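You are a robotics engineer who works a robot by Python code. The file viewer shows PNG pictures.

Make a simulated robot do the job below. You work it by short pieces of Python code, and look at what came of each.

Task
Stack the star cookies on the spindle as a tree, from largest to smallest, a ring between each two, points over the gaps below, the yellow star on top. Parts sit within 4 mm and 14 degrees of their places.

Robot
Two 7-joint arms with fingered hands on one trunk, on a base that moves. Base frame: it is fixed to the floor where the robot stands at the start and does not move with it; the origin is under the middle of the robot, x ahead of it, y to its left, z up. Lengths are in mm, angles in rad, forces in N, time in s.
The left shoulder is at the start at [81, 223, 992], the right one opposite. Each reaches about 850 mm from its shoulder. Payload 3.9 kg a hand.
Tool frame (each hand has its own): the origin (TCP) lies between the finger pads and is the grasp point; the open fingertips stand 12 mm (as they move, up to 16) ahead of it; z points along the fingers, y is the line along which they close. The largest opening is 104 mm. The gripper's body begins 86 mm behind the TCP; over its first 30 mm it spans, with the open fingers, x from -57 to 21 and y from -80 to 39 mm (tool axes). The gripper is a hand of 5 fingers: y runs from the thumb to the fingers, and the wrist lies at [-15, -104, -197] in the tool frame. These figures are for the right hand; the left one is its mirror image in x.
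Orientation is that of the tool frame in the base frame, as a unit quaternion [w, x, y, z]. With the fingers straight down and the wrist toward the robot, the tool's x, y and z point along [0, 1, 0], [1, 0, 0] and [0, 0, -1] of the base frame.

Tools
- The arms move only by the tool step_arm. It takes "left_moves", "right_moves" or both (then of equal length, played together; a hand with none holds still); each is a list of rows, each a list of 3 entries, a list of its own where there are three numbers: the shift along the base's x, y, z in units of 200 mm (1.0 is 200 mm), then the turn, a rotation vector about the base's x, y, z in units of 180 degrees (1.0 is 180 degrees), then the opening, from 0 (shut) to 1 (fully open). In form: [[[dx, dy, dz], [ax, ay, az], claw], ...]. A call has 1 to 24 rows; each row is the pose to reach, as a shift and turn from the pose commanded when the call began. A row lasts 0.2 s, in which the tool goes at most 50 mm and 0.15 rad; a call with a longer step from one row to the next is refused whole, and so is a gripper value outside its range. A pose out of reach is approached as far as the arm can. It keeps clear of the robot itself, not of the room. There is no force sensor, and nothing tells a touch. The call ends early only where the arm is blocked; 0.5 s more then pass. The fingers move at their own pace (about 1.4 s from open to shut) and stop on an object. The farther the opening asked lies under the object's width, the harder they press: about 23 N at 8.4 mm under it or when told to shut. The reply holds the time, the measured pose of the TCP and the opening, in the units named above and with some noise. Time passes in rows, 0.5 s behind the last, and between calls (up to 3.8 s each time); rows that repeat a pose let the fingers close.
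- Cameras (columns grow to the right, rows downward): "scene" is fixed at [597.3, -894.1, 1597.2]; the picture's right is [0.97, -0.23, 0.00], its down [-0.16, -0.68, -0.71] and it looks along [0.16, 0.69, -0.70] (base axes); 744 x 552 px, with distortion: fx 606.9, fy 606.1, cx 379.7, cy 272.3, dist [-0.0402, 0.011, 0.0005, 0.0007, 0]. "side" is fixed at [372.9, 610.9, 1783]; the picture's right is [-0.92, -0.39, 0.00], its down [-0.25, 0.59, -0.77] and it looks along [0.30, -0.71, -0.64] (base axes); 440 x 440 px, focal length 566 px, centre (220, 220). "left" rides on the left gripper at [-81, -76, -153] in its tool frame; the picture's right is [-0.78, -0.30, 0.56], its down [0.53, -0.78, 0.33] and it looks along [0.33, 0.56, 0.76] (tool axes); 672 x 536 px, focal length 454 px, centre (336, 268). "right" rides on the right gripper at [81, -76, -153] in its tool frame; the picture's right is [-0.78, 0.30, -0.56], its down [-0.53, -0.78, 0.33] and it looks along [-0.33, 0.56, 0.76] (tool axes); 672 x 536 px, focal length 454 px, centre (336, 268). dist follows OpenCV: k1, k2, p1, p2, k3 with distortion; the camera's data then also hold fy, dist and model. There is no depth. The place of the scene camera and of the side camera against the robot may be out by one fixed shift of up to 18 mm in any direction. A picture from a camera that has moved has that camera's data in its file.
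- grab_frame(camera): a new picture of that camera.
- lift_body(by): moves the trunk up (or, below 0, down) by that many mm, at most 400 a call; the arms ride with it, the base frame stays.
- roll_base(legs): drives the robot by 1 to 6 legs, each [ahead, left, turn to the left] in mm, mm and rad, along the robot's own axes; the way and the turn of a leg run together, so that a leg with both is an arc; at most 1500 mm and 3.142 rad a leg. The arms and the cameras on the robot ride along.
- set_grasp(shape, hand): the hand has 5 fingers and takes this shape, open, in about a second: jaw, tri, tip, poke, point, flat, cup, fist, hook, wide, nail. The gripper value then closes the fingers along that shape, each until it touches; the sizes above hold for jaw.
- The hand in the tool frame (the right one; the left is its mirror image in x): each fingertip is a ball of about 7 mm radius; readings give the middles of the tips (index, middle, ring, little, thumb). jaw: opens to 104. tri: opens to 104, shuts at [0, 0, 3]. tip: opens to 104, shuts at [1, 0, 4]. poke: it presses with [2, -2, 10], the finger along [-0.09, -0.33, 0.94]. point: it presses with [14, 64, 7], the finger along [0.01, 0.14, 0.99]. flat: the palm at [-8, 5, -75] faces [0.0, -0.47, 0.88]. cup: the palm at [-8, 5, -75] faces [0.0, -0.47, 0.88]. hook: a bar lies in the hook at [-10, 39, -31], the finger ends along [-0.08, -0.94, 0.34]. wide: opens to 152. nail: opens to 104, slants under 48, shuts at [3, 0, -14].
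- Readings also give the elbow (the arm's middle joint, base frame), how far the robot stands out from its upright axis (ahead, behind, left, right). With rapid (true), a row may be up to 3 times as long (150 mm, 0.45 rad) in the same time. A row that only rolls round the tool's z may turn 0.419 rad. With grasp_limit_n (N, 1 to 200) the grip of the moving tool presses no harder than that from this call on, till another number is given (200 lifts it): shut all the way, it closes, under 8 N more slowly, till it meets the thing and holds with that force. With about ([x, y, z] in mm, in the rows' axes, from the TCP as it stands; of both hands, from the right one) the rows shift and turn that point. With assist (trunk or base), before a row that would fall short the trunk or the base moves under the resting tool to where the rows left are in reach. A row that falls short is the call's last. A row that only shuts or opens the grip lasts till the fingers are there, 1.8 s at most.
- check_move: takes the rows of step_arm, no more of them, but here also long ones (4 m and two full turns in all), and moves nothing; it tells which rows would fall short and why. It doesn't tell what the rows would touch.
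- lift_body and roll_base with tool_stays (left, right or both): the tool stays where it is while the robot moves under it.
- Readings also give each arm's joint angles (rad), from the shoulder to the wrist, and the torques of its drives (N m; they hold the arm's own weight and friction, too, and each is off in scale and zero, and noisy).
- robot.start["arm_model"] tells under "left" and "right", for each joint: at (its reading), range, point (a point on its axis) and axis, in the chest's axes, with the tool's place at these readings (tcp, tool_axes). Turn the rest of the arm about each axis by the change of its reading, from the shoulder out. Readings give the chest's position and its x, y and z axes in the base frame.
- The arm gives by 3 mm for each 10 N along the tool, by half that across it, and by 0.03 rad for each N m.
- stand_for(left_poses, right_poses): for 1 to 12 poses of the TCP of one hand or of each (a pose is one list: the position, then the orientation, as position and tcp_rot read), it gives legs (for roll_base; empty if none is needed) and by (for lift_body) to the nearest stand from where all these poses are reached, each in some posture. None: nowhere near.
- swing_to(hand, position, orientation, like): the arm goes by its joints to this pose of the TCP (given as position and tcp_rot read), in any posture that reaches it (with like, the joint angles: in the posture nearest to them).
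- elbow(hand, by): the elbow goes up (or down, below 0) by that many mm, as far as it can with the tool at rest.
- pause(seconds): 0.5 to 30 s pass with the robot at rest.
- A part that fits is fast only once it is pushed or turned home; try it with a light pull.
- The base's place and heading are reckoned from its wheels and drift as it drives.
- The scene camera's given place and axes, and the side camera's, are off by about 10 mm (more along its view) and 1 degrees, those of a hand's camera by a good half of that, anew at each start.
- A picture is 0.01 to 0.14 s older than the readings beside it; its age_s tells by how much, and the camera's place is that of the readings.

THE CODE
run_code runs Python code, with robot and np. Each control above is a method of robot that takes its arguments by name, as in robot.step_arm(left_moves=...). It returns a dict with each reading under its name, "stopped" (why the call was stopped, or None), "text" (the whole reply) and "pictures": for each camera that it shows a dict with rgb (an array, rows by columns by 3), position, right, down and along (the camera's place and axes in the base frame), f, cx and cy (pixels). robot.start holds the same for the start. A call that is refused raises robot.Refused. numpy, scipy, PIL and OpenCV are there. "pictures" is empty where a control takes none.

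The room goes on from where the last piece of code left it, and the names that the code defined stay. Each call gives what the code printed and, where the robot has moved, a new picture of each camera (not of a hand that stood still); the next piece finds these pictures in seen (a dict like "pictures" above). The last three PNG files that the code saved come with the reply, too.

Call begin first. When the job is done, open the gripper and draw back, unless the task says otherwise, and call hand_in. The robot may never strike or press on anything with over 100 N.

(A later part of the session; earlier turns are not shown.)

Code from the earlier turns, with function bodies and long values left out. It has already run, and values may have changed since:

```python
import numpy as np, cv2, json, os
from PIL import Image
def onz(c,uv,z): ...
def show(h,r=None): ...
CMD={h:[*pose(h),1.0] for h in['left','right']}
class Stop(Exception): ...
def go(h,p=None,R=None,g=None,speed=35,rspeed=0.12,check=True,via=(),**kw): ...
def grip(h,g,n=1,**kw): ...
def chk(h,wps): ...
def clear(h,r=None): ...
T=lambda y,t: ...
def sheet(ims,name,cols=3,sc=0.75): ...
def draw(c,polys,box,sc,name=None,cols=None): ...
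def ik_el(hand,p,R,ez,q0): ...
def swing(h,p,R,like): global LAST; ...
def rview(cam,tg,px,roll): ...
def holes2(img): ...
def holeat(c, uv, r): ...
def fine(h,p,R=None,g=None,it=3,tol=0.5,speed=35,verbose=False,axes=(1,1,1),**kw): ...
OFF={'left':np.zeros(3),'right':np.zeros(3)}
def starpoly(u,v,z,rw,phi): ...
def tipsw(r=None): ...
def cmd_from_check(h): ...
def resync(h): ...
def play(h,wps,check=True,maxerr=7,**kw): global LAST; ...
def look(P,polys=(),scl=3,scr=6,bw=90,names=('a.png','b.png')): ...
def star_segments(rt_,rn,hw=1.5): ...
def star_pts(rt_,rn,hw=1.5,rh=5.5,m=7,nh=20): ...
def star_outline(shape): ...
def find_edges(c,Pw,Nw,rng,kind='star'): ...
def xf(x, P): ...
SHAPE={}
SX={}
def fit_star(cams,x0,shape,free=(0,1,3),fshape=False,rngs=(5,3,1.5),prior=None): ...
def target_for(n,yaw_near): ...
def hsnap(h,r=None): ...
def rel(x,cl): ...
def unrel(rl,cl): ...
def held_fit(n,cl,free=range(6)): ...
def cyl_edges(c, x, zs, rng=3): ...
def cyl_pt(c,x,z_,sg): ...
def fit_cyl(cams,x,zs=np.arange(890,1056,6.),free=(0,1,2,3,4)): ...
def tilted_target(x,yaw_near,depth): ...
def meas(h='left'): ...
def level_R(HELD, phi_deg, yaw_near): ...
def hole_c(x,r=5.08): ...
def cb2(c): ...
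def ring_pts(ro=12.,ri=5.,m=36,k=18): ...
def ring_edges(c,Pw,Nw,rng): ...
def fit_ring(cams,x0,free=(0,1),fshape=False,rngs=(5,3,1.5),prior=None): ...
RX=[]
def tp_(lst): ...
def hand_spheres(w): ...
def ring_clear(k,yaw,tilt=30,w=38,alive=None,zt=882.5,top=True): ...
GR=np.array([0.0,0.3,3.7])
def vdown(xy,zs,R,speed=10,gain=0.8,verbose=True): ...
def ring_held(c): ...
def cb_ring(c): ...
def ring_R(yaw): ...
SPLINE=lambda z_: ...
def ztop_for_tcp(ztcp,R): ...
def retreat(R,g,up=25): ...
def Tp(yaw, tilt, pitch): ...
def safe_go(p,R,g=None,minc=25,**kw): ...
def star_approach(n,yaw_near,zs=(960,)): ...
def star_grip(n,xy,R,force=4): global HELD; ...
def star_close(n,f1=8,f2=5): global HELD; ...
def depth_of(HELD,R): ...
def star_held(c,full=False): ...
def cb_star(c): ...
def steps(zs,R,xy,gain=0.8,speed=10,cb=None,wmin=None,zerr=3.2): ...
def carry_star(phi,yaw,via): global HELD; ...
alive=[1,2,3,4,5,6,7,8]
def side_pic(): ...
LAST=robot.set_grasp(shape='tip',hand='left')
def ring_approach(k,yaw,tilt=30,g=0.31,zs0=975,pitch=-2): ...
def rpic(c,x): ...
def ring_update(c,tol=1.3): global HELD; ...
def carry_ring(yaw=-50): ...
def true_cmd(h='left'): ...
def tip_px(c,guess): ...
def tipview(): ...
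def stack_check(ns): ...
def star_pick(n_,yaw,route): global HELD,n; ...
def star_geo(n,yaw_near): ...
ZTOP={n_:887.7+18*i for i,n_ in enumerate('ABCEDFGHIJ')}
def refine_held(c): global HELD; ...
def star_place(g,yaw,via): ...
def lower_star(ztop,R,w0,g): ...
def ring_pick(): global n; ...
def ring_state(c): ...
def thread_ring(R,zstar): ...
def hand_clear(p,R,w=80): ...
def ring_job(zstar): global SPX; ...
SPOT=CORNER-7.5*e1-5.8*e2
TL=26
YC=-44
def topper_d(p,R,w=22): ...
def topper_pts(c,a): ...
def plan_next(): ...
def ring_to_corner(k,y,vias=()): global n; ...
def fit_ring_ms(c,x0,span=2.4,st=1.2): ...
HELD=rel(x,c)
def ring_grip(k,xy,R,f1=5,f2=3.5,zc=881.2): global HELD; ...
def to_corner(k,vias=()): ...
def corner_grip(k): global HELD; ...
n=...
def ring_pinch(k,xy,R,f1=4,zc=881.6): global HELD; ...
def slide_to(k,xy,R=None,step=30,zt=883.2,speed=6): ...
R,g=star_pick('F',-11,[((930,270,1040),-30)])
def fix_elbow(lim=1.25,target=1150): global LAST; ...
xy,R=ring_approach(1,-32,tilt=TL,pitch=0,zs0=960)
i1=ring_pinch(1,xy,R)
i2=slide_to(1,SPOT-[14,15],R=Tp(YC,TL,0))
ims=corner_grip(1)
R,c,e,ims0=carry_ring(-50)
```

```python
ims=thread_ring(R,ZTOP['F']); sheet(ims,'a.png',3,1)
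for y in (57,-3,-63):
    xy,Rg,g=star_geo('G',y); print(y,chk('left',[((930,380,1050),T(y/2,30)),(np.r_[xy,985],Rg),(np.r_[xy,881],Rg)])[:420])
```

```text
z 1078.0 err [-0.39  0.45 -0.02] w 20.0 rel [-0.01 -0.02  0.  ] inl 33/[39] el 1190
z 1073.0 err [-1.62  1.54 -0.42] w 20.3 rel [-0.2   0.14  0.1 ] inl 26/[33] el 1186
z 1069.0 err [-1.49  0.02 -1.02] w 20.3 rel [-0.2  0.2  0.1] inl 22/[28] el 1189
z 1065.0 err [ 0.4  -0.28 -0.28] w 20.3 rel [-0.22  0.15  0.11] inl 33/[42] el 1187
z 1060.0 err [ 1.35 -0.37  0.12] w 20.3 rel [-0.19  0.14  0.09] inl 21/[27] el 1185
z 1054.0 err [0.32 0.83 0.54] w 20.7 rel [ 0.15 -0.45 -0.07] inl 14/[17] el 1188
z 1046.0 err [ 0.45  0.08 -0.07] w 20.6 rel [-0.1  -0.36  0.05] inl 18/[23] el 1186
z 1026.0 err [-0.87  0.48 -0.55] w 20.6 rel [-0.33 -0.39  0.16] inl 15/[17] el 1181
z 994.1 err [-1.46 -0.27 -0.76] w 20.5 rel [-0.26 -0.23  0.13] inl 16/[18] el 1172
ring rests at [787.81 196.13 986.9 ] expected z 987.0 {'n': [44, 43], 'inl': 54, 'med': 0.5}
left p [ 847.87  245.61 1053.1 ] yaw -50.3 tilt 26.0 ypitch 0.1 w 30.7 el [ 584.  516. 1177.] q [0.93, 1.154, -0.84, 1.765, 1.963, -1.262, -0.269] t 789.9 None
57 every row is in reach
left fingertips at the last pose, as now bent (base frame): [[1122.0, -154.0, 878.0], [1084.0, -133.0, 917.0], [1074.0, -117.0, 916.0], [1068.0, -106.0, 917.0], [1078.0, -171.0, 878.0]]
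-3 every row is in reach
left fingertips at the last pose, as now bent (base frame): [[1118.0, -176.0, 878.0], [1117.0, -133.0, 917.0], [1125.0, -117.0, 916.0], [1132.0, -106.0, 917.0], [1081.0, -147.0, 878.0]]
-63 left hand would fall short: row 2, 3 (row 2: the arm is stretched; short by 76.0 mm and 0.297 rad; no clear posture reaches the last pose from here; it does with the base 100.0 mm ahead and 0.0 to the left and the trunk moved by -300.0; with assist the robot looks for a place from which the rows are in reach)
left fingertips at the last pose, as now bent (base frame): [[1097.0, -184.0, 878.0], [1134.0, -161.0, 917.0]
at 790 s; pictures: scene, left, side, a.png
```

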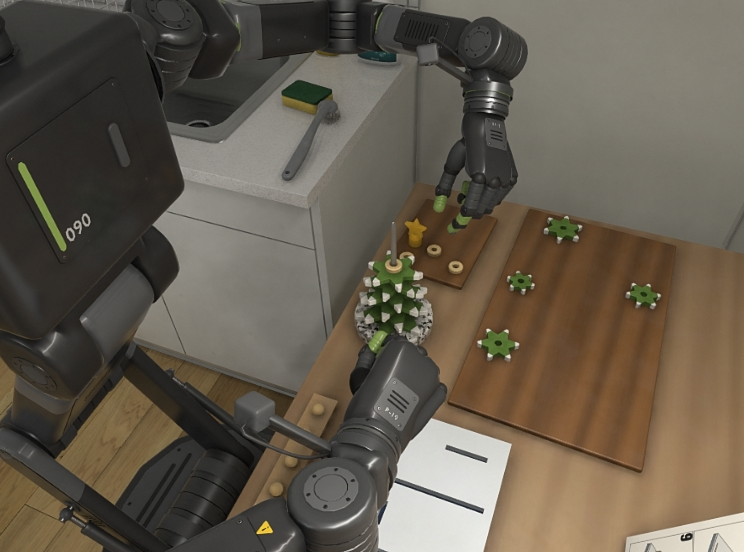

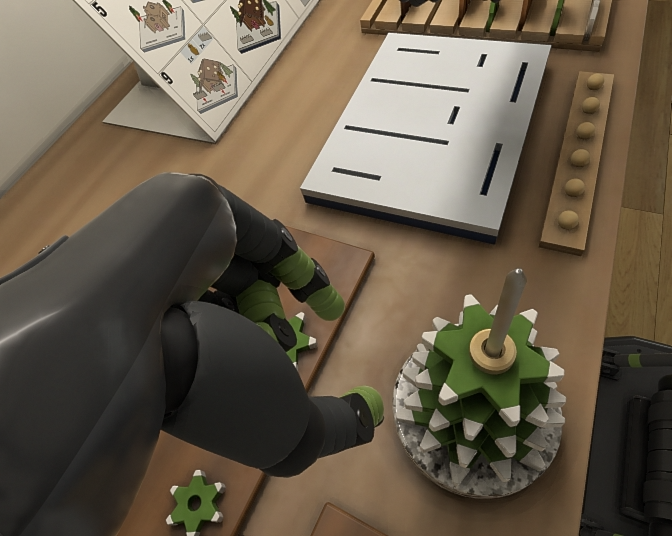

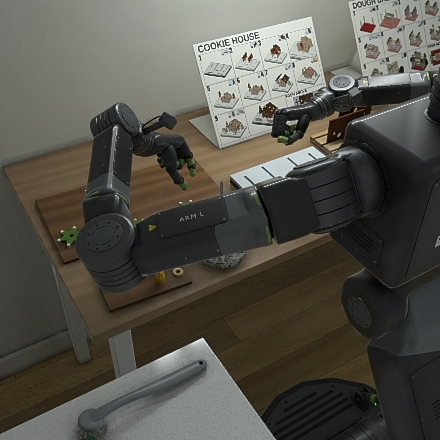

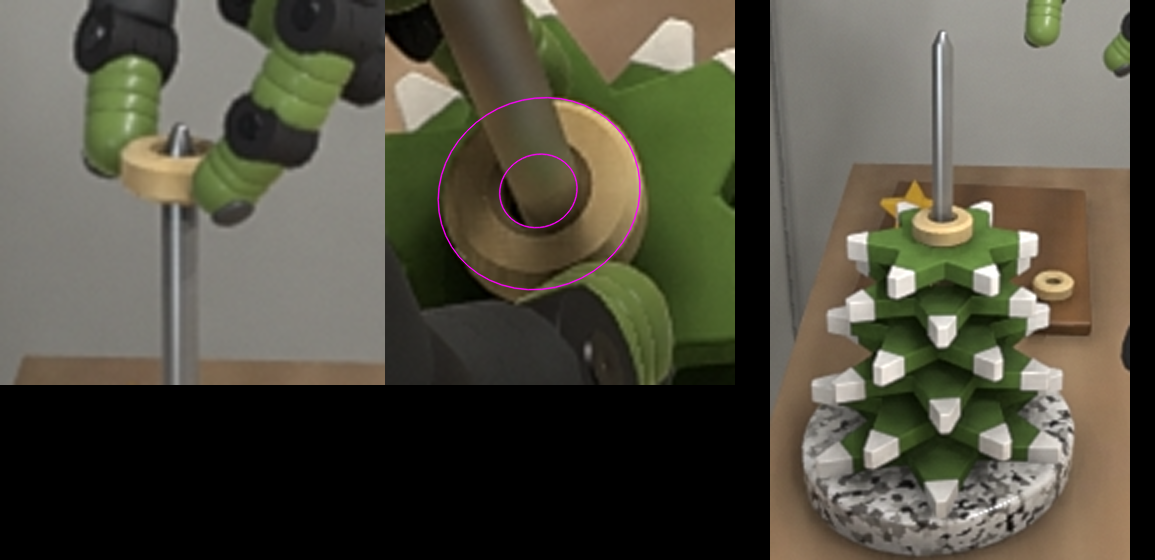

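```python
xy,Rg,g=star_geo('G',57)
safe_go((940,330,1050),T(-20,30),g); safe_go((1000,420,1030),T(20,30),g); safe_go(np.r_[xy,1000],Rg,g)
print(robot.start['arm_model']['left'] if False else [np.round(j['range'],2) for j in robot.start['arm_model']['left']['joints']] if 'joints' in robot.start['arm_model']['left'] else robot.start['arm_model']['left'].keys())
```

```text
at [ 941.  331. 1051.] hand-sp 81 arm-sp [355, 322] el [ 582.  520. 1184.] q [ 0.96  1.17 -0.85  1.49  1.89 -1.1  -0.05] w 50.1
at [1000.  418. 1028.] hand-sp 156 arm-sp [365, 329] el [ 561.  530. 1192.] q [ 0.92  1.25 -0.91  1.51  1.42 -0.78  0.7 ] w 50.1
at [1000.  482. 1000.] hand-sp 227 arm-sp [365, 286] el [ 554.  532. 1186.] q [ 0.86  1.26 -0.96  1.63  0.74 -0.94  1.72] w 50.1
dict_keys(['at', 'range', 'point', 'axis', 'slides', 'tcp', 'tool_axes'])
at 796 s; pictures: scene, left, side
```

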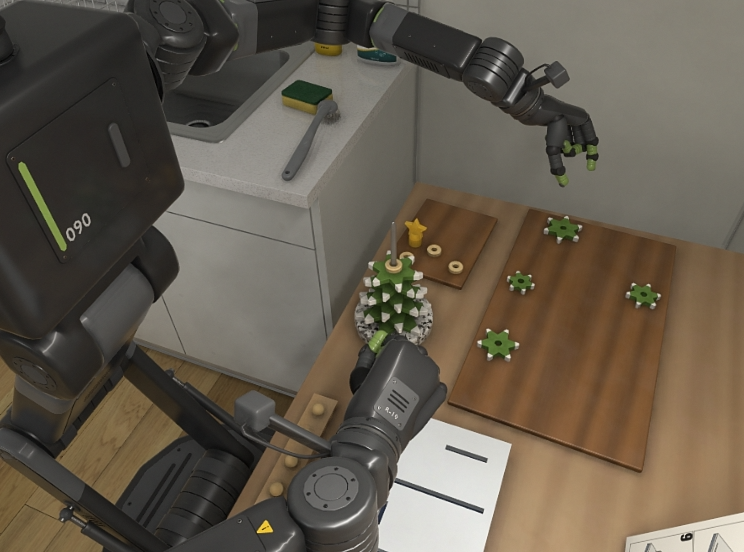

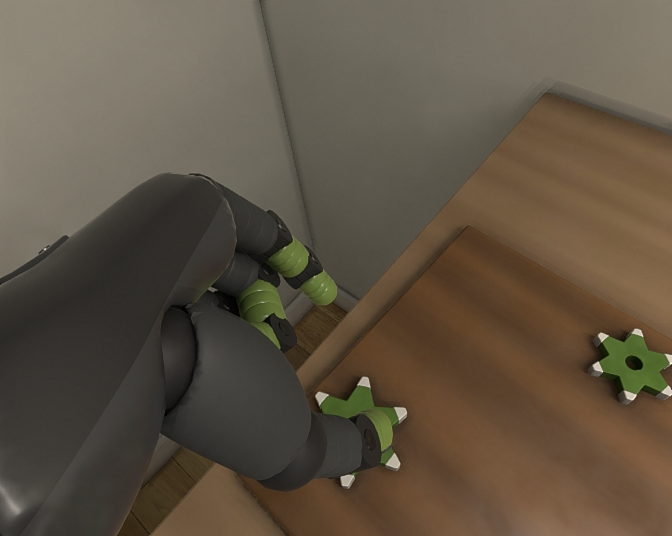

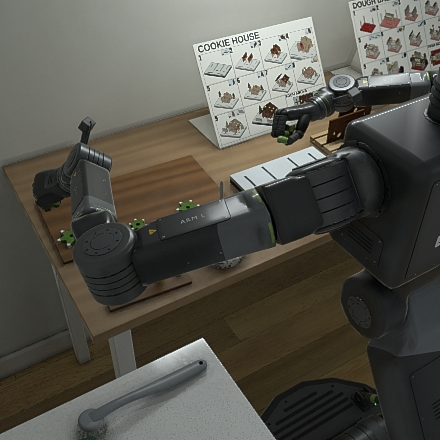

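```python
print(np.round(robot.start['arm_model']['left']['range'],2))
R,g=star_pick('G',57,[])
```

```text
[[-1.15  2.97]
 [-0.4   2.57]
 [-2.57  2.57]
 [ 0.03  2.51]
 [-2.86  2.86]
 [-2.01  2.01]
 [-3.    3.  ]]
at [1000.  483.  986.] hand-sp 222 arm-sp [364, 281] el [ 555.  530. 1181.] q [ 0.84  1.25 -0.97  1.61  0.71 -0.91  1.74] w 50.1
at [1000.  484.  951.] hand-sp 213 arm-sp [361, 276] el [ 558.  526. 1169.] q [ 0.79  1.22 -0.98  1.56  0.66 -0.85  1.76] w 50.1
 z 925 err [-0.47  0.14 -1.2 ]
G at [1002.06  482.63] [-0.17  0.41] 0.13567735732096142 {'n': [71], 'inl': 63, 'med': 0.32}
 z 906 err [ 0.58 -0.25 -0.1 ]
 z 896 err [-1.72  1.29 -0.45]
([353, 270], array([ 564.,  516., 1145.]), array([ 849.,  458., 1061.]))
G off centre [-1.51  1.88] {'n': [73], 'inl': 56, 'med': 0.36}
before: z 883.2 [-0.4   0.08] [ 0.83 -0.34  5.52] {'n': [82], 'inl': 61, 'med': 0.41} [352, 272]
closed w 33.8 (2rn 36.0) depth 5.5 [0.64 0.15 6.01] {'n': [70], 'inl': 55, 'med': 0.46}
lifted w 35.4 rel [ 0.45 -0.63 -0.26] phi 26.5 free dz 0.0 tilt [-0.2   0.38] inl 48/47
at 806 s; pictures: scene, left, side, a.png
```

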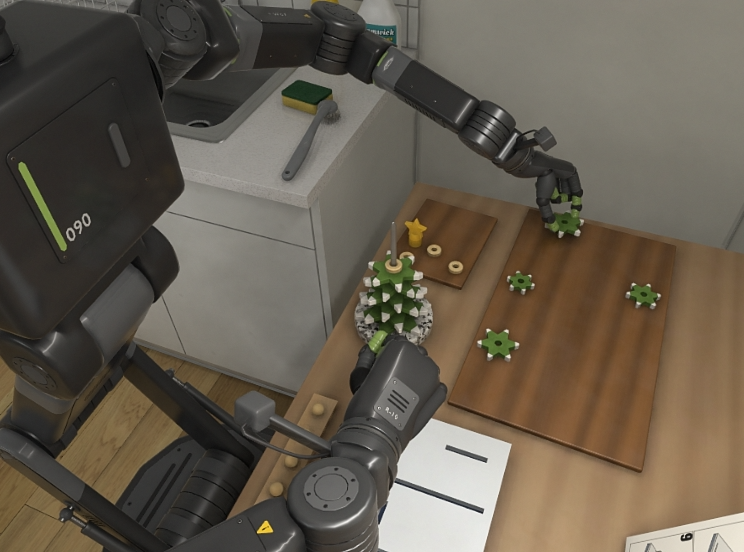

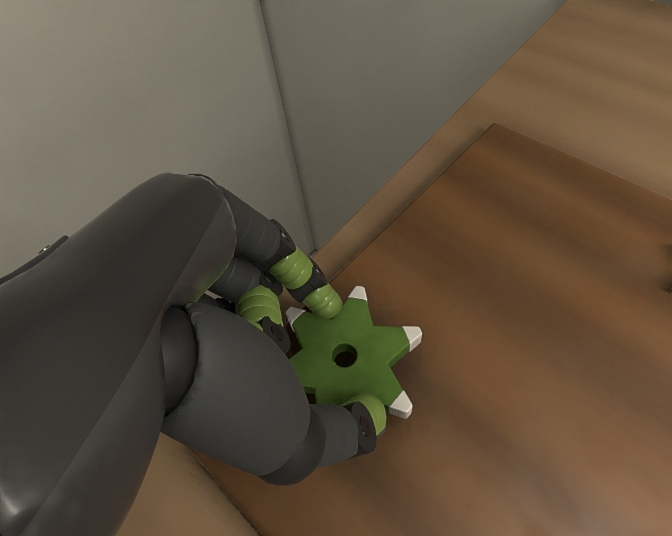

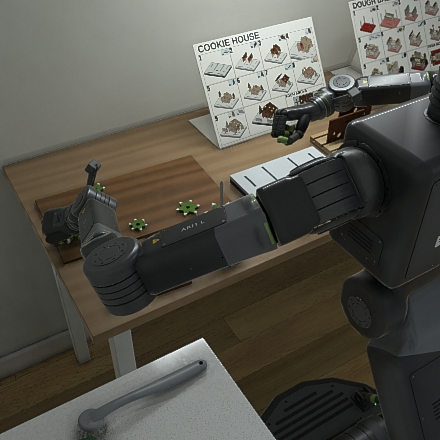

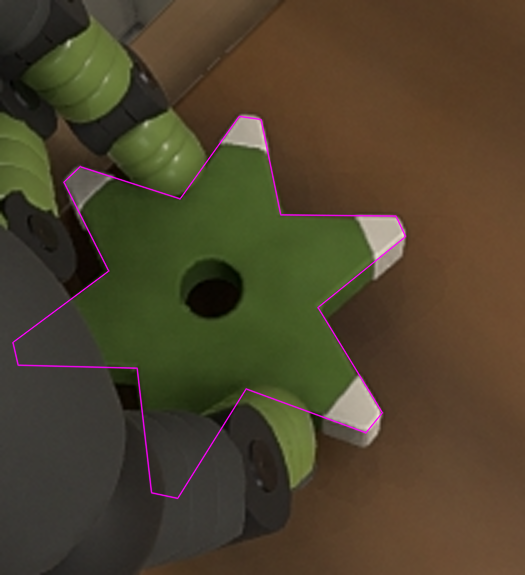

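```python
refine_held(meas())
OFF['left']=np.zeros(3)
go('left',(1000,400,903),T(-20,30),via=[((1003,450,903),T(25,30))],speed=15,rspeed=0.09); show('left')
c=meas(); print(cb_star(c)); refine_held(c); print(depth_of(HELD,CMD['left'][1]))
x,inf=star_held(c); Image.fromarray(draw(c,[xf(x,star_outline(SHAPE[n]))[0]],(260,240,470,470),2.5)).save('a.png')
```

```text
held [ 0.81 -0.72  5.16] dz 0.6 {'n': [66], 'inl': 48, 'med': 0.36}
left p [1000.61  398.96  903.1 ] yaw -20.0 tilt 30.3 ypitch 0.1 w 35.4 el [ 657.  454. 1136.] q [0.969, 0.841, -0.942, 0.698, 2.026, -1.14, -0.67] t 810.8 None
rel [ 0.11 -0.06 -0.06] phi -50.1 free dz -0.6 tilt [1.28 0.68] inl 47/48
held [ 0.84 -0.89  4.9 ] dz 0.2 {'n': [67], 'inl': 47, 'med': 0.47}
4.657013102376848
at 811 s; pictures: scene, left, side, a.png
```

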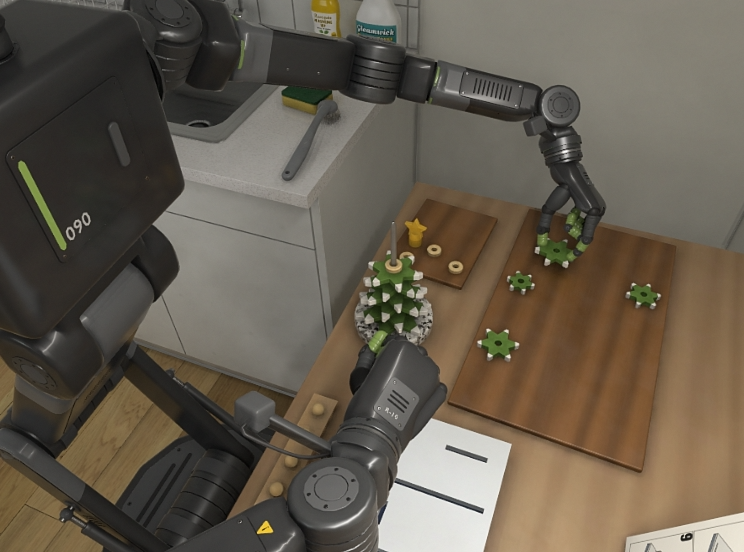

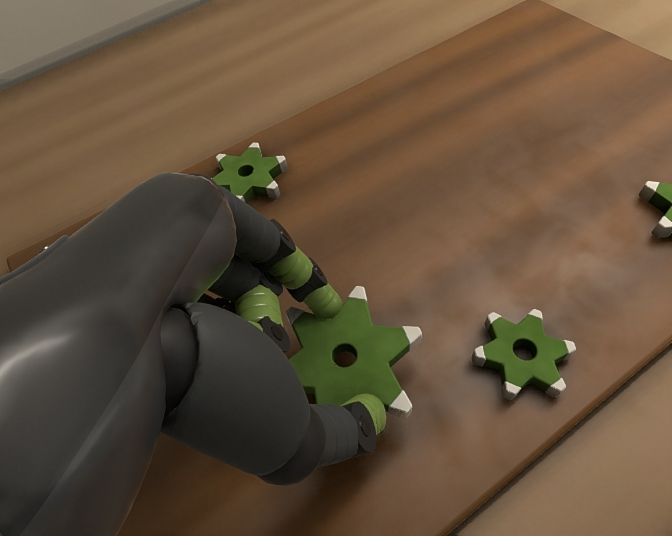

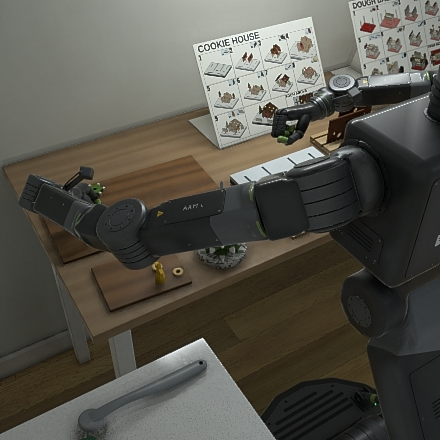

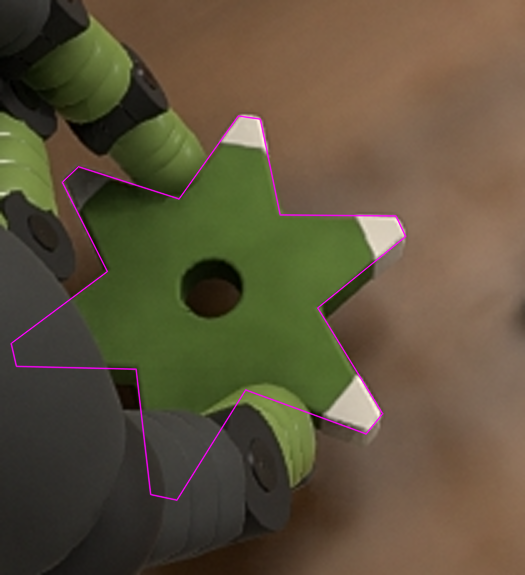

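```python
def star_regrip(g):
    global HELD
    R=CMD['left'][1]; c=meas(); xy=unrel(HELD,c)[:2]
    c,e=steps([886,881,878.3],R,xy,speed=4,gain=0.6)
    x,inf=star_held(c); grip('left',g); go('left',CMD['left'][0]+[0,0,6],speed=6)
    c=meas(); x,_,inf=fit_star([c],np.r_[x[:2],878,x[3],0,0],SHAPE[n]); SX[n]=x; print('set down',x,inf)
    xy,R,g=star_geo(n,np.degrees(np.arctan2(R[1,1],R[0,1])))
    c,e=vdown(xy,[887,884,881.2],R,speed=5,gain=0.5,verbose=False)
    x,_,inf=fit_star([c],SX[n],SHAPE[n]); print('before: z %.1f'%c['tcp'][0][2],x[:2]-SX[n][:2],rel(x,c)[0],inf,clear('left')[0])
    if inf['inl']<25 or np.linalg.norm(x[:2]-SX[n][:2])>2.5 or c['tcp'][0][2]>884.3: raise Stop('not seated')
    for i in range(4):
        grip('left',0.0,2,grasp_limit_n=6)
        if LAST['left_width']<2*SHAPE[n][1]+4.5: break
        print('still open',LAST['left_width']); go('left',CMD['left'][0]+[0,0,0.3])
    c=meas(); x,_,inf=fit_star([c],x,SHAPE[n],rngs=(9,5,2.5,1.5)); HELD=rel(x,c); print('closed w %.1f (2rn %.1f) depth %.1f'%(LAST['left_width'],2*SHAPE[n][1],depth_of(HELD,R)),HELD[0],inf)
    go('left',CMD['left'][0]+[0,0,16],speed=6,grasp_limit_n=4)
    c=meas(); x,inf=star_held(c); print('lifted w',LAST['left_width'],cb_star(c))
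    Image.fromarray(draw(c,[xf(x,star_outline(SHAPE[n]))[0]],(260,240,470,470),2.5)).save('a.png')
    if inf['inl']<22 or np.linalg.norm(rel(x,c)[0]-HELD[0])>2: raise Stop('not held well')
    HELD=rel(x,c); refine_held(c); print('depth',depth_of(HELD,R)); return R,g
R,g=star_regrip(g)
```

```text
z 886.0 err [-0.25  1.75  0.11] w 35.4  el 1130
z 881.0 err [ 0.05 -1.01  0.77] w 35.4  el 1129
z 878.3 err [-1.17  0.17 -0.3 ] w 35.4  el 1128
set down [1000.1   397.45  878.     -0.88    0.      0.  ] {'n': [83], 'inl': 58, 'med': 0.52}
before: z 883.3 [-0.85  0.13] [ 1.34 -0.03  5.38] {'n': [83], 'inl': 58, 'med': 0.46} [276, 280]
closed w 36.6 (2rn 36.0) depth 5.7 [0.61 0.11 6.19] {'n': [71], 'inl': 52, 'med': 0.41}
lifted w 35.3 rel [ 0.33 -0.48 -0.19] phi -50.6 free dz -0.8 tilt [0.85 0.62] inl 51/47
held [ 0.84 -0.48  5.67] dz 0.3 {'n': [67], 'inl': 50, 'med': 0.44}
depth 5.33347730855724
at 820 s; pictures: scene, left, side, a.png
```

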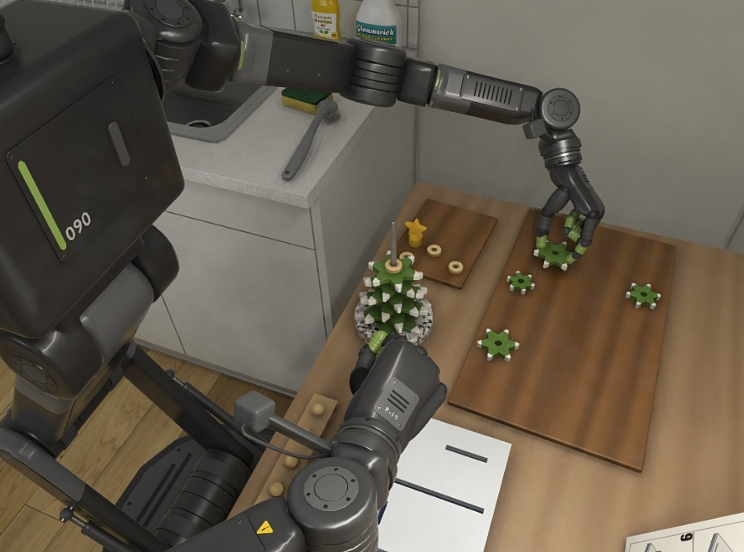

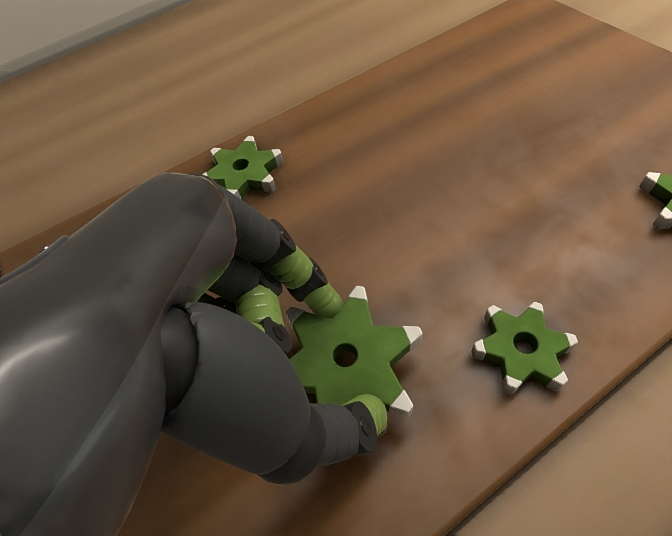

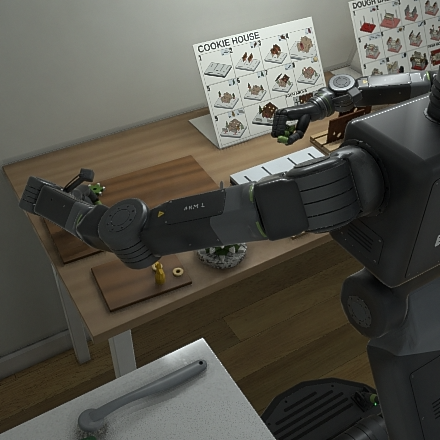

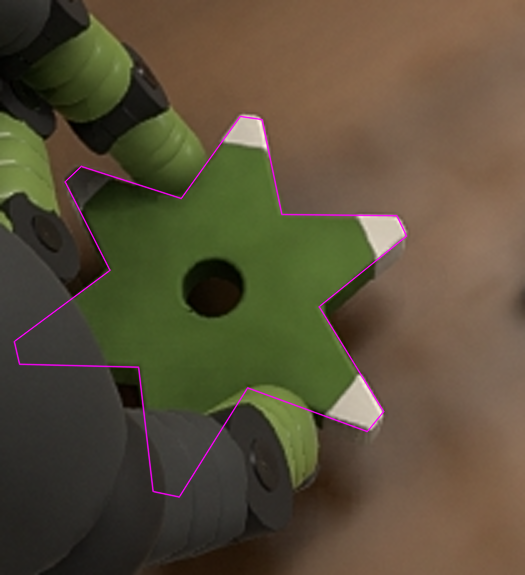

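```python
sheet(star_place(g,-60,[((998,398,935),None),((930,300,965),T(-40,30))]),'b.png',2,1)
```

```text
held [ 0.84 -0.38  5.82] dz -0.1 {'n': [67], 'inl': 48, 'med': 0.45}
left p [ 791.62  196.15 1109.4 ] yaw -59.3 tilt 30.5 ypitch -0.3 w 35.0 el [ 596.  516. 1201.] q [1.112, 1.159, -0.937, 1.922, 2.114, -1.325, -0.157] t 824.7 None
over: err [-0.24 -0.87  0.03] rel [ 0.13  0.58 -0.08] phi -89.6 free dz 0.7 tilt [2.63 0.31] inl 39/41
z 1091.0 err [0.73 1.38 1.06] w 35.0 rel [-0.03  0.09  0.02] phi -89.8 free dz 0.4 tilt [2.49 0.08] inl 37/38 el 1194
z 1081.0 err [-0.8   0.83 -0.55] w 35.0 rel [-0.02  0.06  0.01] phi -89.7 free dz 0.3 tilt [ 1.58 -1.17] inl 32/34 el 1191
z 1072.0 err [-0.25  0.12 -1.31] w 35.0 rel [-0.    0.08  0.  ] phi -89.8 free dz -1.6 tilt [ 0.37 -1.92] inl 30/36 el 1190
z 1066.0 err [-0.4  -0.44 -0.86] w 35.0 rel [-0.04  0.05  0.03] phi -89.6 free dz -2.0 tilt [-0.06 -1.53] inl 35/35 el 1190
z 1059.0 err [-0.01  0.58  1.82] w 34.3 rel [-0.22 -0.5   0.13] phi -88.8 free dz -6.5 tilt [-3.38  1.4 ] inl 31/36 el 1186
z 1047.0 err [-0.26 -0.06 -0.24] w 34.5 rel [-0.43  0.48  0.25] phi -89.2 free dz -9.2 tilt [-7.51 -0.45] inl 27/35 el 1184
z 1017.0 err [-0.41 -0.49 -1.29] w 34.3  el 1174
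z 1003.7 err [-0.35 -0.73 -1.26] w 35.4  el 1174
z 996.7 err [-0.22 -0.91 -0.41] w 35.4  el 1169
before release phi -90.1 [ 0.03  0.22 -0.02] {'n': [43], 'inl': 28, 'med': 0.42}
placed G [787.73 195.39 996.74] [-88.59   2.19  -0.17] {'n': [51, 92], 'inl': 103, 'med': 0.47}
  right cam [788.97 195.39 995.63] [-88.06   0.52   0.35] {'n': [80], 'inl': 79, 'med': 0.2}
left p [ 853.52  233.85 1068.9 ] yaw -59.2 tilt 30.3 ypitch -0.1 w 52.3 el [ 620.  497. 1182.] q [1.082, 1.056, -0.956, 1.62, 2.077, -1.408, -0.377] t 839.6 None
at 840 s; pictures: scene, left, side, b.png
```

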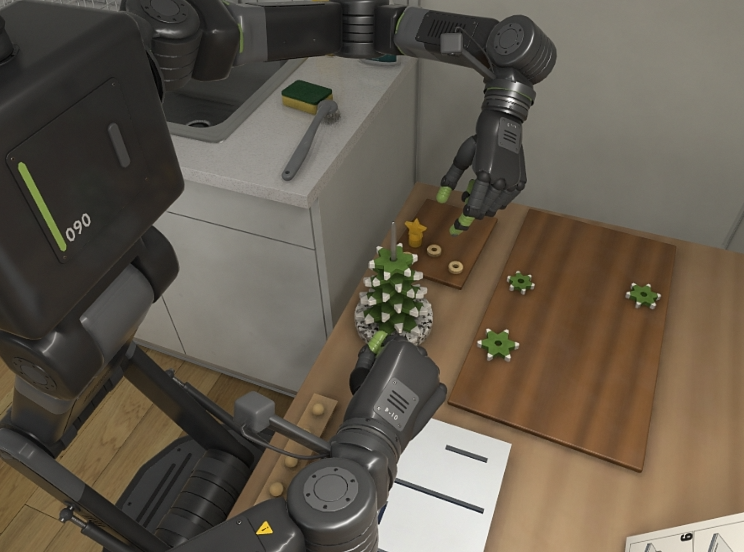

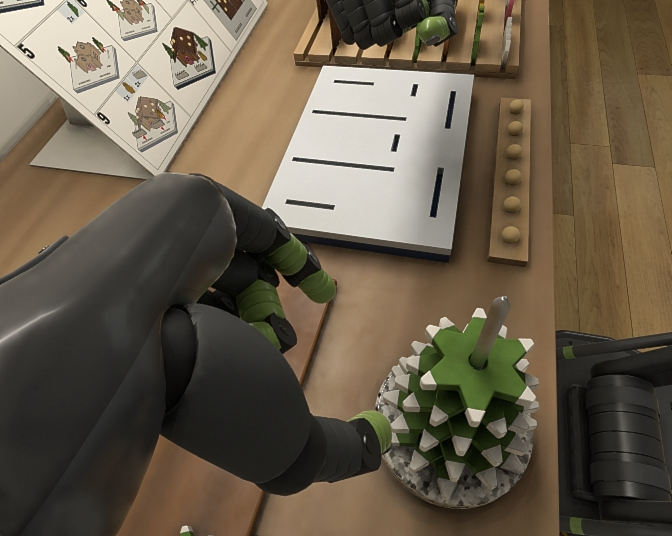

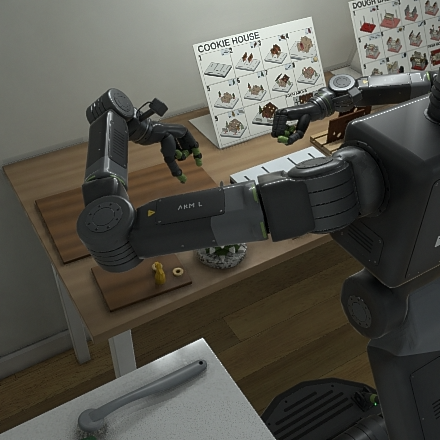

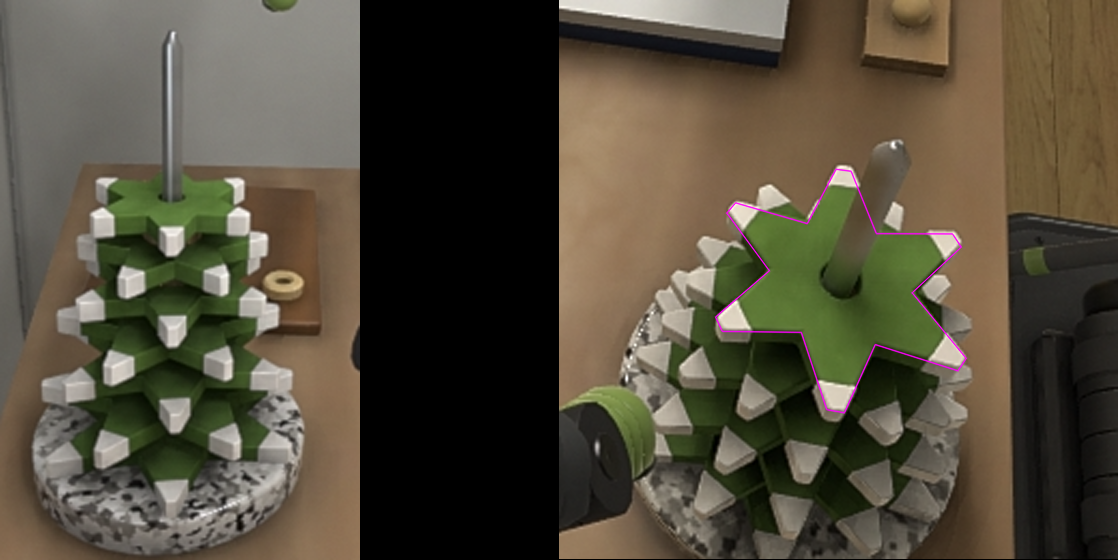

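```python
safe_go((870,320,1040),T(-44,TL),0.31); fix_elbow()
print(np.round(ring_clear(7,YC,tilt=TL,alive=alive,w=33),1))
xy,R=ring_approach(7,YC,tilt=TL,pitch=0,zs0=960)
i1=ring_pinch(7,xy,R); i2=slide_to(7,SPOT-[14,15],R=Tp(YC,TL,0)); sheet([i1,i2],'a.png',2,1)
```

```text
at [ 873.  322. 1039.] hand-sp 78 arm-sp [362, 316] el [ 570.  527. 1196.] q [ 1.    1.24 -0.96  1.57  2.07 -1.25 -0.44] w 30.9
[ 9.8 38.1]
at [853. 333. 959.] hand-sp 88 arm-sp [363, 296] el [ 553.  530. 1179.] q [ 0.81  1.25 -0.98  1.54  2.09 -1.11 -0.61] w 30.9
ring 7 moved [-0.63 -1.36] {'n': [40], 'inl': 40, 'med': 0.15}
off centre [-0.86 -2.99] {'n': [52], 'inl': 51, 'med': 0.11} el [ 559.  522. 1156.]
Traceback (most recent call last):
  File "code108", line 3, in <module>
    xy,R=ring_approach(7,YC,tilt=TL,pitch=0,zs0=960)
         ~~~~~~~~~~~~~^^^^^^^^^^^^^^^^^^^^^^^^^^^^^^
  File "code70", line 15, in ring_approach
    if inf['inl']<20 or np.linalg.norm(off)>3: raise Stop('ring not where expected')
                                               ^^^^^^^^^^^^^^^^^^^^^^^^^^^^^^^^^^^^^
Stop: ring not where expected
at 846 s; pictures: scene, left, side
```

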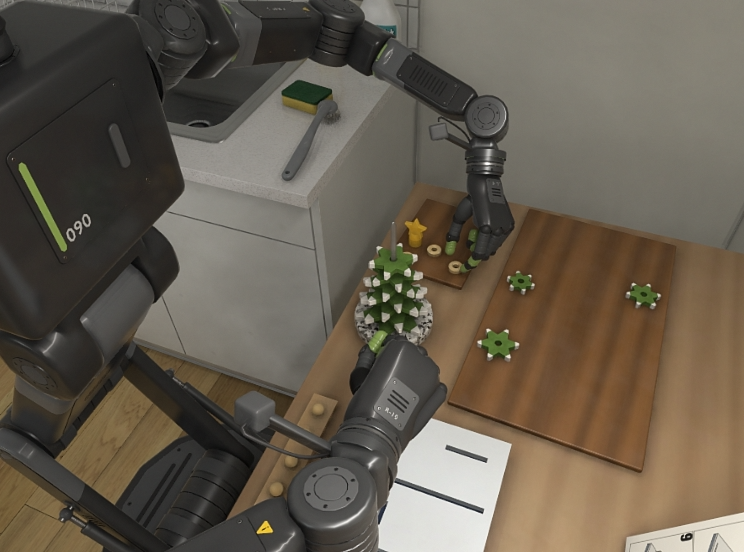

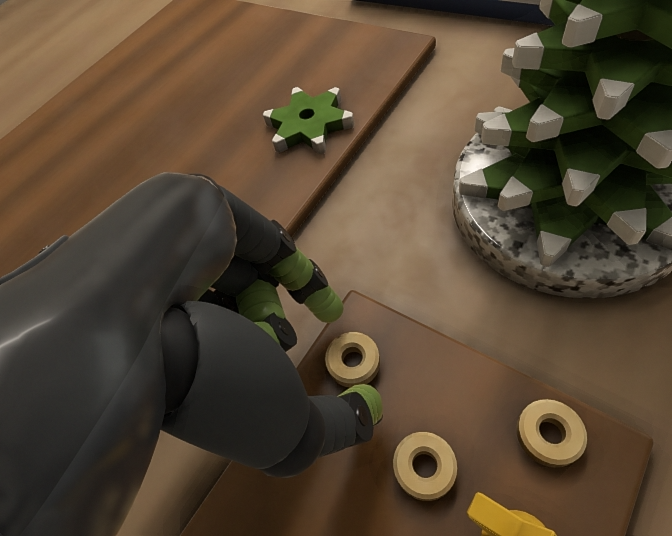

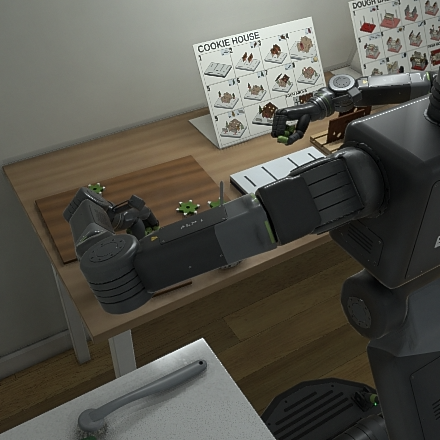

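```python
c=meas()
for k in (7,2,3):
    x,inf=fit_ring_ms(c,np.r_[RX[k][:2],880.2,0,0,0]); print(k,x[:2],x[:2]-RX[k][:2],inf); RX[k][:2]=x[:2]
R=CMD['left'][1]; xy=RX[7][:2]-(R@GR)[:2]; vdown(xy,[893],R,speed=5,gain=0.6)
i1=ring_pinch(7,xy,R); i2=slide_to(7,SPOT-[14,15],R=Tp(YC,TL,0)); sheet([i1,i2],'a.png',2,1)
```

```text
7 [848.73 328.57] [-1.04 -1.04] {'n': [53], 'inl': 52, 'med': 0.11}
2 [803.86 355.22] [-1.52 -2.01] {'n': [54], 'inl': 54, 'med': 0.13}
3 [765.9  322.91] [-0.61 -2.33] {'n': [54], 'inl': 54, 'med': 0.09}
 z 893 err [-1.29  0.93  0.2 ]
before: z 882.5 rel [-0.61  0.2   2.84] {'n': [51], 'inl': 51, 'med': 0.2}
closed w 15.8 [-0.77 -1.18  3.37] depth 2.7 {'n': [45], 'inl': 40, 'med': 0.2} z 882.9
  slid to [850.53 355.  ] tcp z 883.8 rel [0.61 0.96 0.77] {'n': [42], 'inl': 36, 'med': 0.12} w 15.9
  slid to [853.39 383.51] tcp z 883.7 rel [0.57 0.85 0.62] {'n': [37], 'inl': 34, 'med': 0.14} w 15.9
  slid to [857.38 408.91] tcp z 882.3 rel [-0.03  0.28 -0.58] {'n': [42], 'inl': 39, 'med': 0.24} w 15.9
  slid to [860.09 435.01] tcp z 882.7 rel [-0.19  0.34 -0.13] {'n': [44], 'inl': 38, 'med': 0.19} w 16.5
  slid to [862.93 461.03] tcp z 882.4 rel [-0.56  0.18 -0.22] {'n': [34], 'inl': 32, 'med': 0.2} w 14.4
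at 859 s; pictures: scene, left, side, a.png
```

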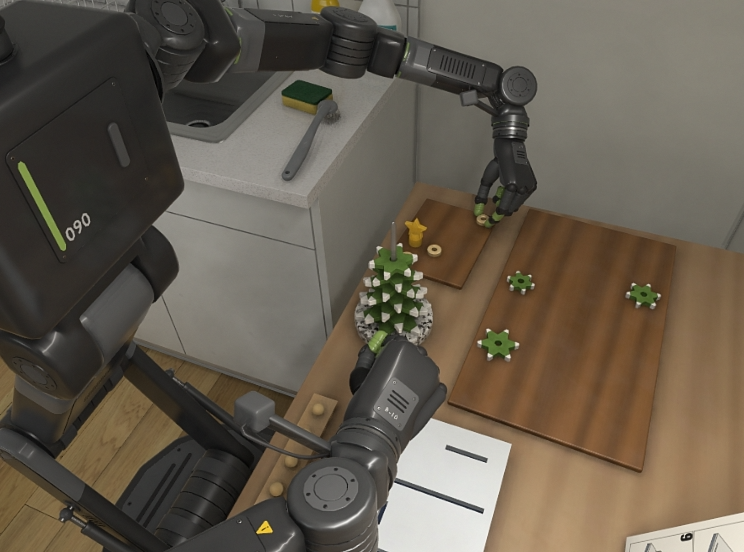

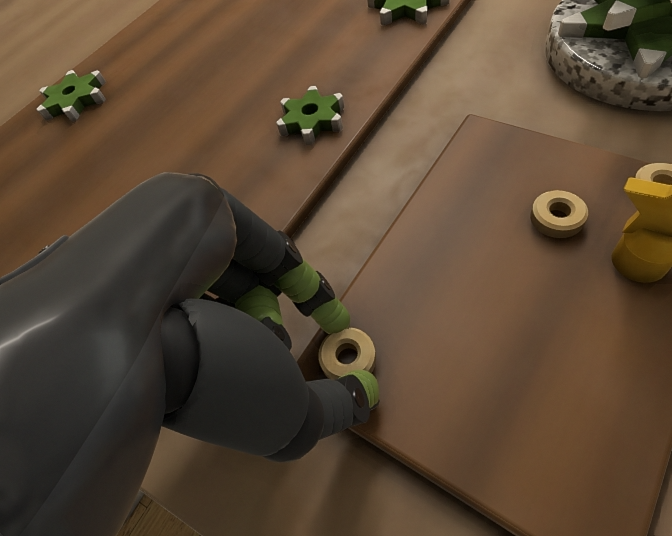

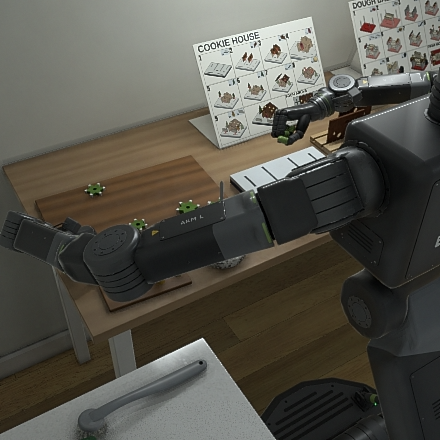

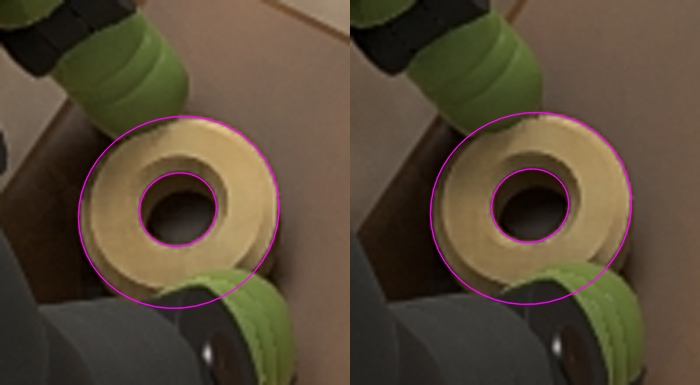

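```python
c=meas(); print('far-right corner now',onz(c,(470,115),870),'before (867.1,298.8); left edge pt',onz(c,(440,484),870))
Image.fromarray(cv2.resize(c['rgb'][380:536,330:560],None,fx=4,fy=4,interpolation=cv2.INTER_CUBIC)).save('b.png')
i0=slide_to(7,SPOT-[0.7,1.2],speed=4); grip('left',0.30); ims=corner_grip(7); alive.remove(7); sheet(ims,'a.png',3,1)
```

```text
far-right corner now [[866.91 297.24 870.  ]] before (867.1,298.8); left edge pt [[811.08 488.73 870.  ]]
  slid to [874.78 476.59] tcp z 882.0 rel [-0.72  0.02 -0.64] {'n': [30], 'inl': 29, 'med': 0.18} w 14.3
on corner, from the edges 9.6 6.2 {'n': [41], 'inl': 41, 'med': 0.25}
before: z 879.7 [-2.08  0.25  0.47] {'n': [44], 'inl': 44, 'med': 0.18}
closed w 19.3 [-2.3  -1.72  0.28] depth -0.8 {'n': [41], 'inl': 35, 'med': 0.18} [0.4, 14.2, 4.4] [-0.2, -19.3, 2.3]
lifted w 17.5 [-0.17 -0.39  0.09] {'n': [33], 'inl': 29, 'med': 0.13}
at 866 s; pictures: scene, left, side, b.png, a.png
```

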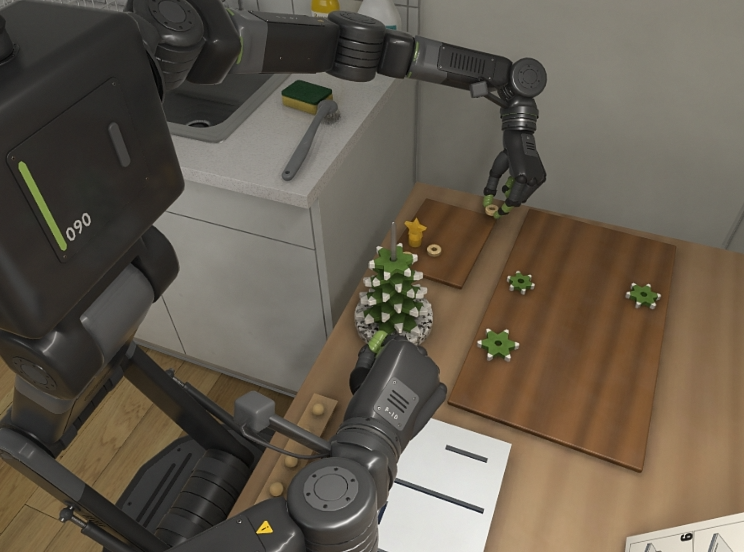

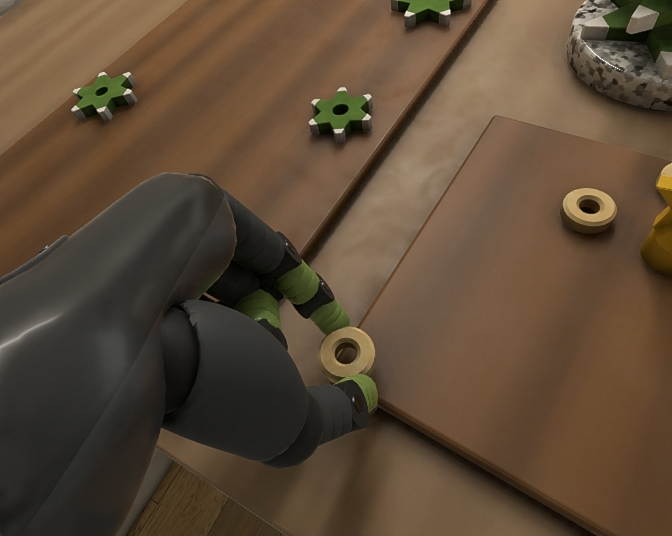

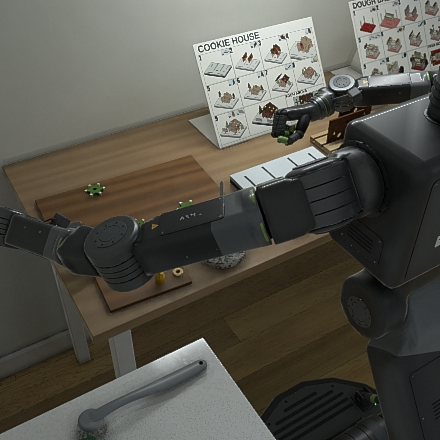

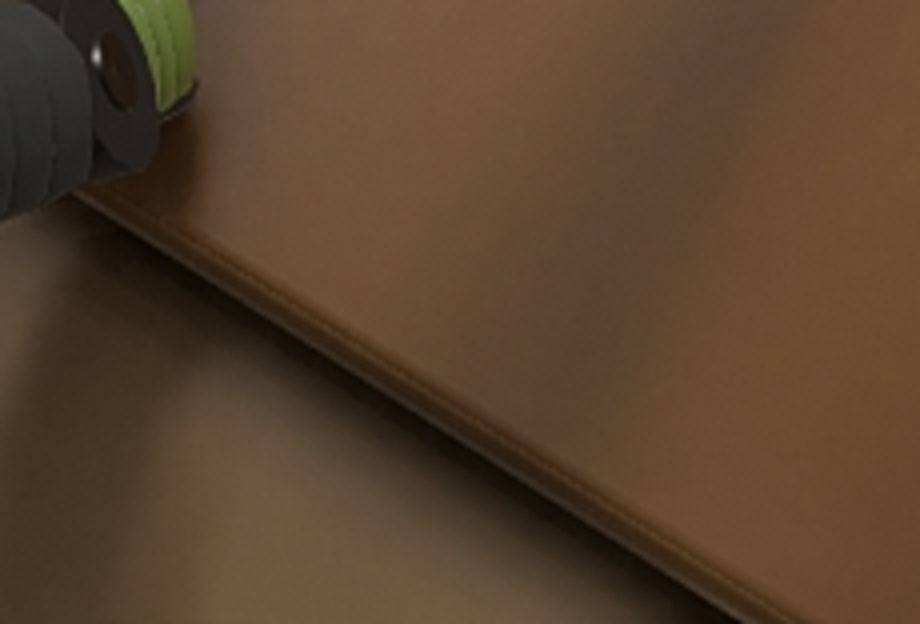

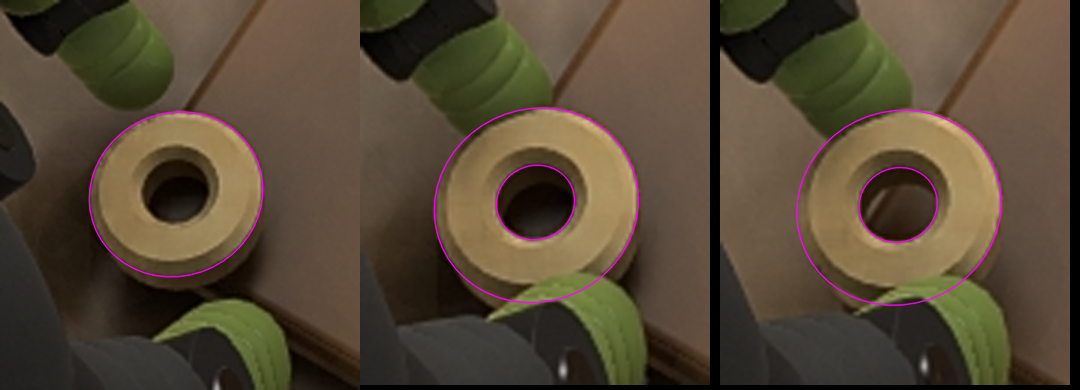

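```python
R,c,e,ims0=carry_ring(-50)
if np.hypot(*e[:2])>2: raise Stop('off')
ims=thread_ring(R,ZTOP['G']); sheet([ims0[0]]+ims,'a.png',4,1)
```

```text
hold: [-0.17 -0.39  0.09] {'n': [33], 'inl': 28, 'med': 0.14} w 17.5
  hold: [-0.03  1.09  0.01] {'n': [38], 'inl': 29, 'med': 0.29} w 19.5
over [-0.8  -0.02  2.26]
left p [ 791.01  195.98 1099.5 ] yaw -49.9 tilt 26.2 ypitch -0.3 w 19.5 el [ 570.  526. 1212.] q [1.091, 1.246, -0.946, 2.049, 1.988, -1.173, -0.012] t 872.8 None
  hold: [ 0.    0.07 -0.  ] {'n': [29], 'inl': 25, 'med': 0.16}
z 1092.0 err [ 0.62 -1.16 -1.31] w 19.9 rel [ 0.56 -0.11 -0.27] inl 27/[32] el 1210
z 1084.0 err [-0.03  0.37 -0.98] w 19.9 rel [ 0.69 -0.05 -0.34] inl 21/[27] el 1205
z 1078.0 err [-0.03 -1.05 -0.11] w 18.7 rel [ 0.12 -0.15 -0.06] inl 23/[26] el 1209
z 1073.0 err [-0.46  0.28 -0.99] w 18.7 rel [ 0.1  -0.16 -0.05] inl 22/[25] el 1208
z 1069.0 err [ 0.07  0.61 -1.  ] w 18.7 rel [ 0.09 -0.14 -0.05] inl 25/[30] el 1210
z 1065.0 err [-0.71 -1.09  0.07] w 18.7 rel [-0.02 -0.23  0.01] inl 34/[41] el 1205
z 1060.0 err [ 0.03  0.13 -0.31] w 18.8 rel [ 0.02 -0.38 -0.01] inl 23/[28] el 1205
z 1054.0 err [-0.61  0.83 -0.04] w 18.8 rel [-0.06 -0.58  0.03] inl 20/[26] el 1200
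z 1046.0 err [-0.2   0.31  0.5 ] w 18.8 rel [-0.11 -0.48  0.06] inl 18/[21] el 1203
z 1026.0 err [ 0.34 -0.78 -0.24] w 18.8 rel [-0.11 -0.48  0.05] inl 17/[18] el 1196
z 1012.4 err [-0.62 -0.1  -0.23] w 18.8 rel [-0.14 -0.37  0.07] inl 16/[18] el 1192
ring rests at [ 788.3   194.48 1005.28] expected z 1005.0 {'n': [43, 43], 'inl': 49, 'med': 0.46}
left p [ 846.83  243.58 1071.8 ] yaw -50.1 tilt 26.3 ypitch -0.2 w 32.5 el [ 588.  521. 1200.] q [1.086, 1.187, -0.981, 1.768, 2.026, -1.248, -0.251] t 889.2 None
at 889 s; pictures: scene, left, side, a.png
```

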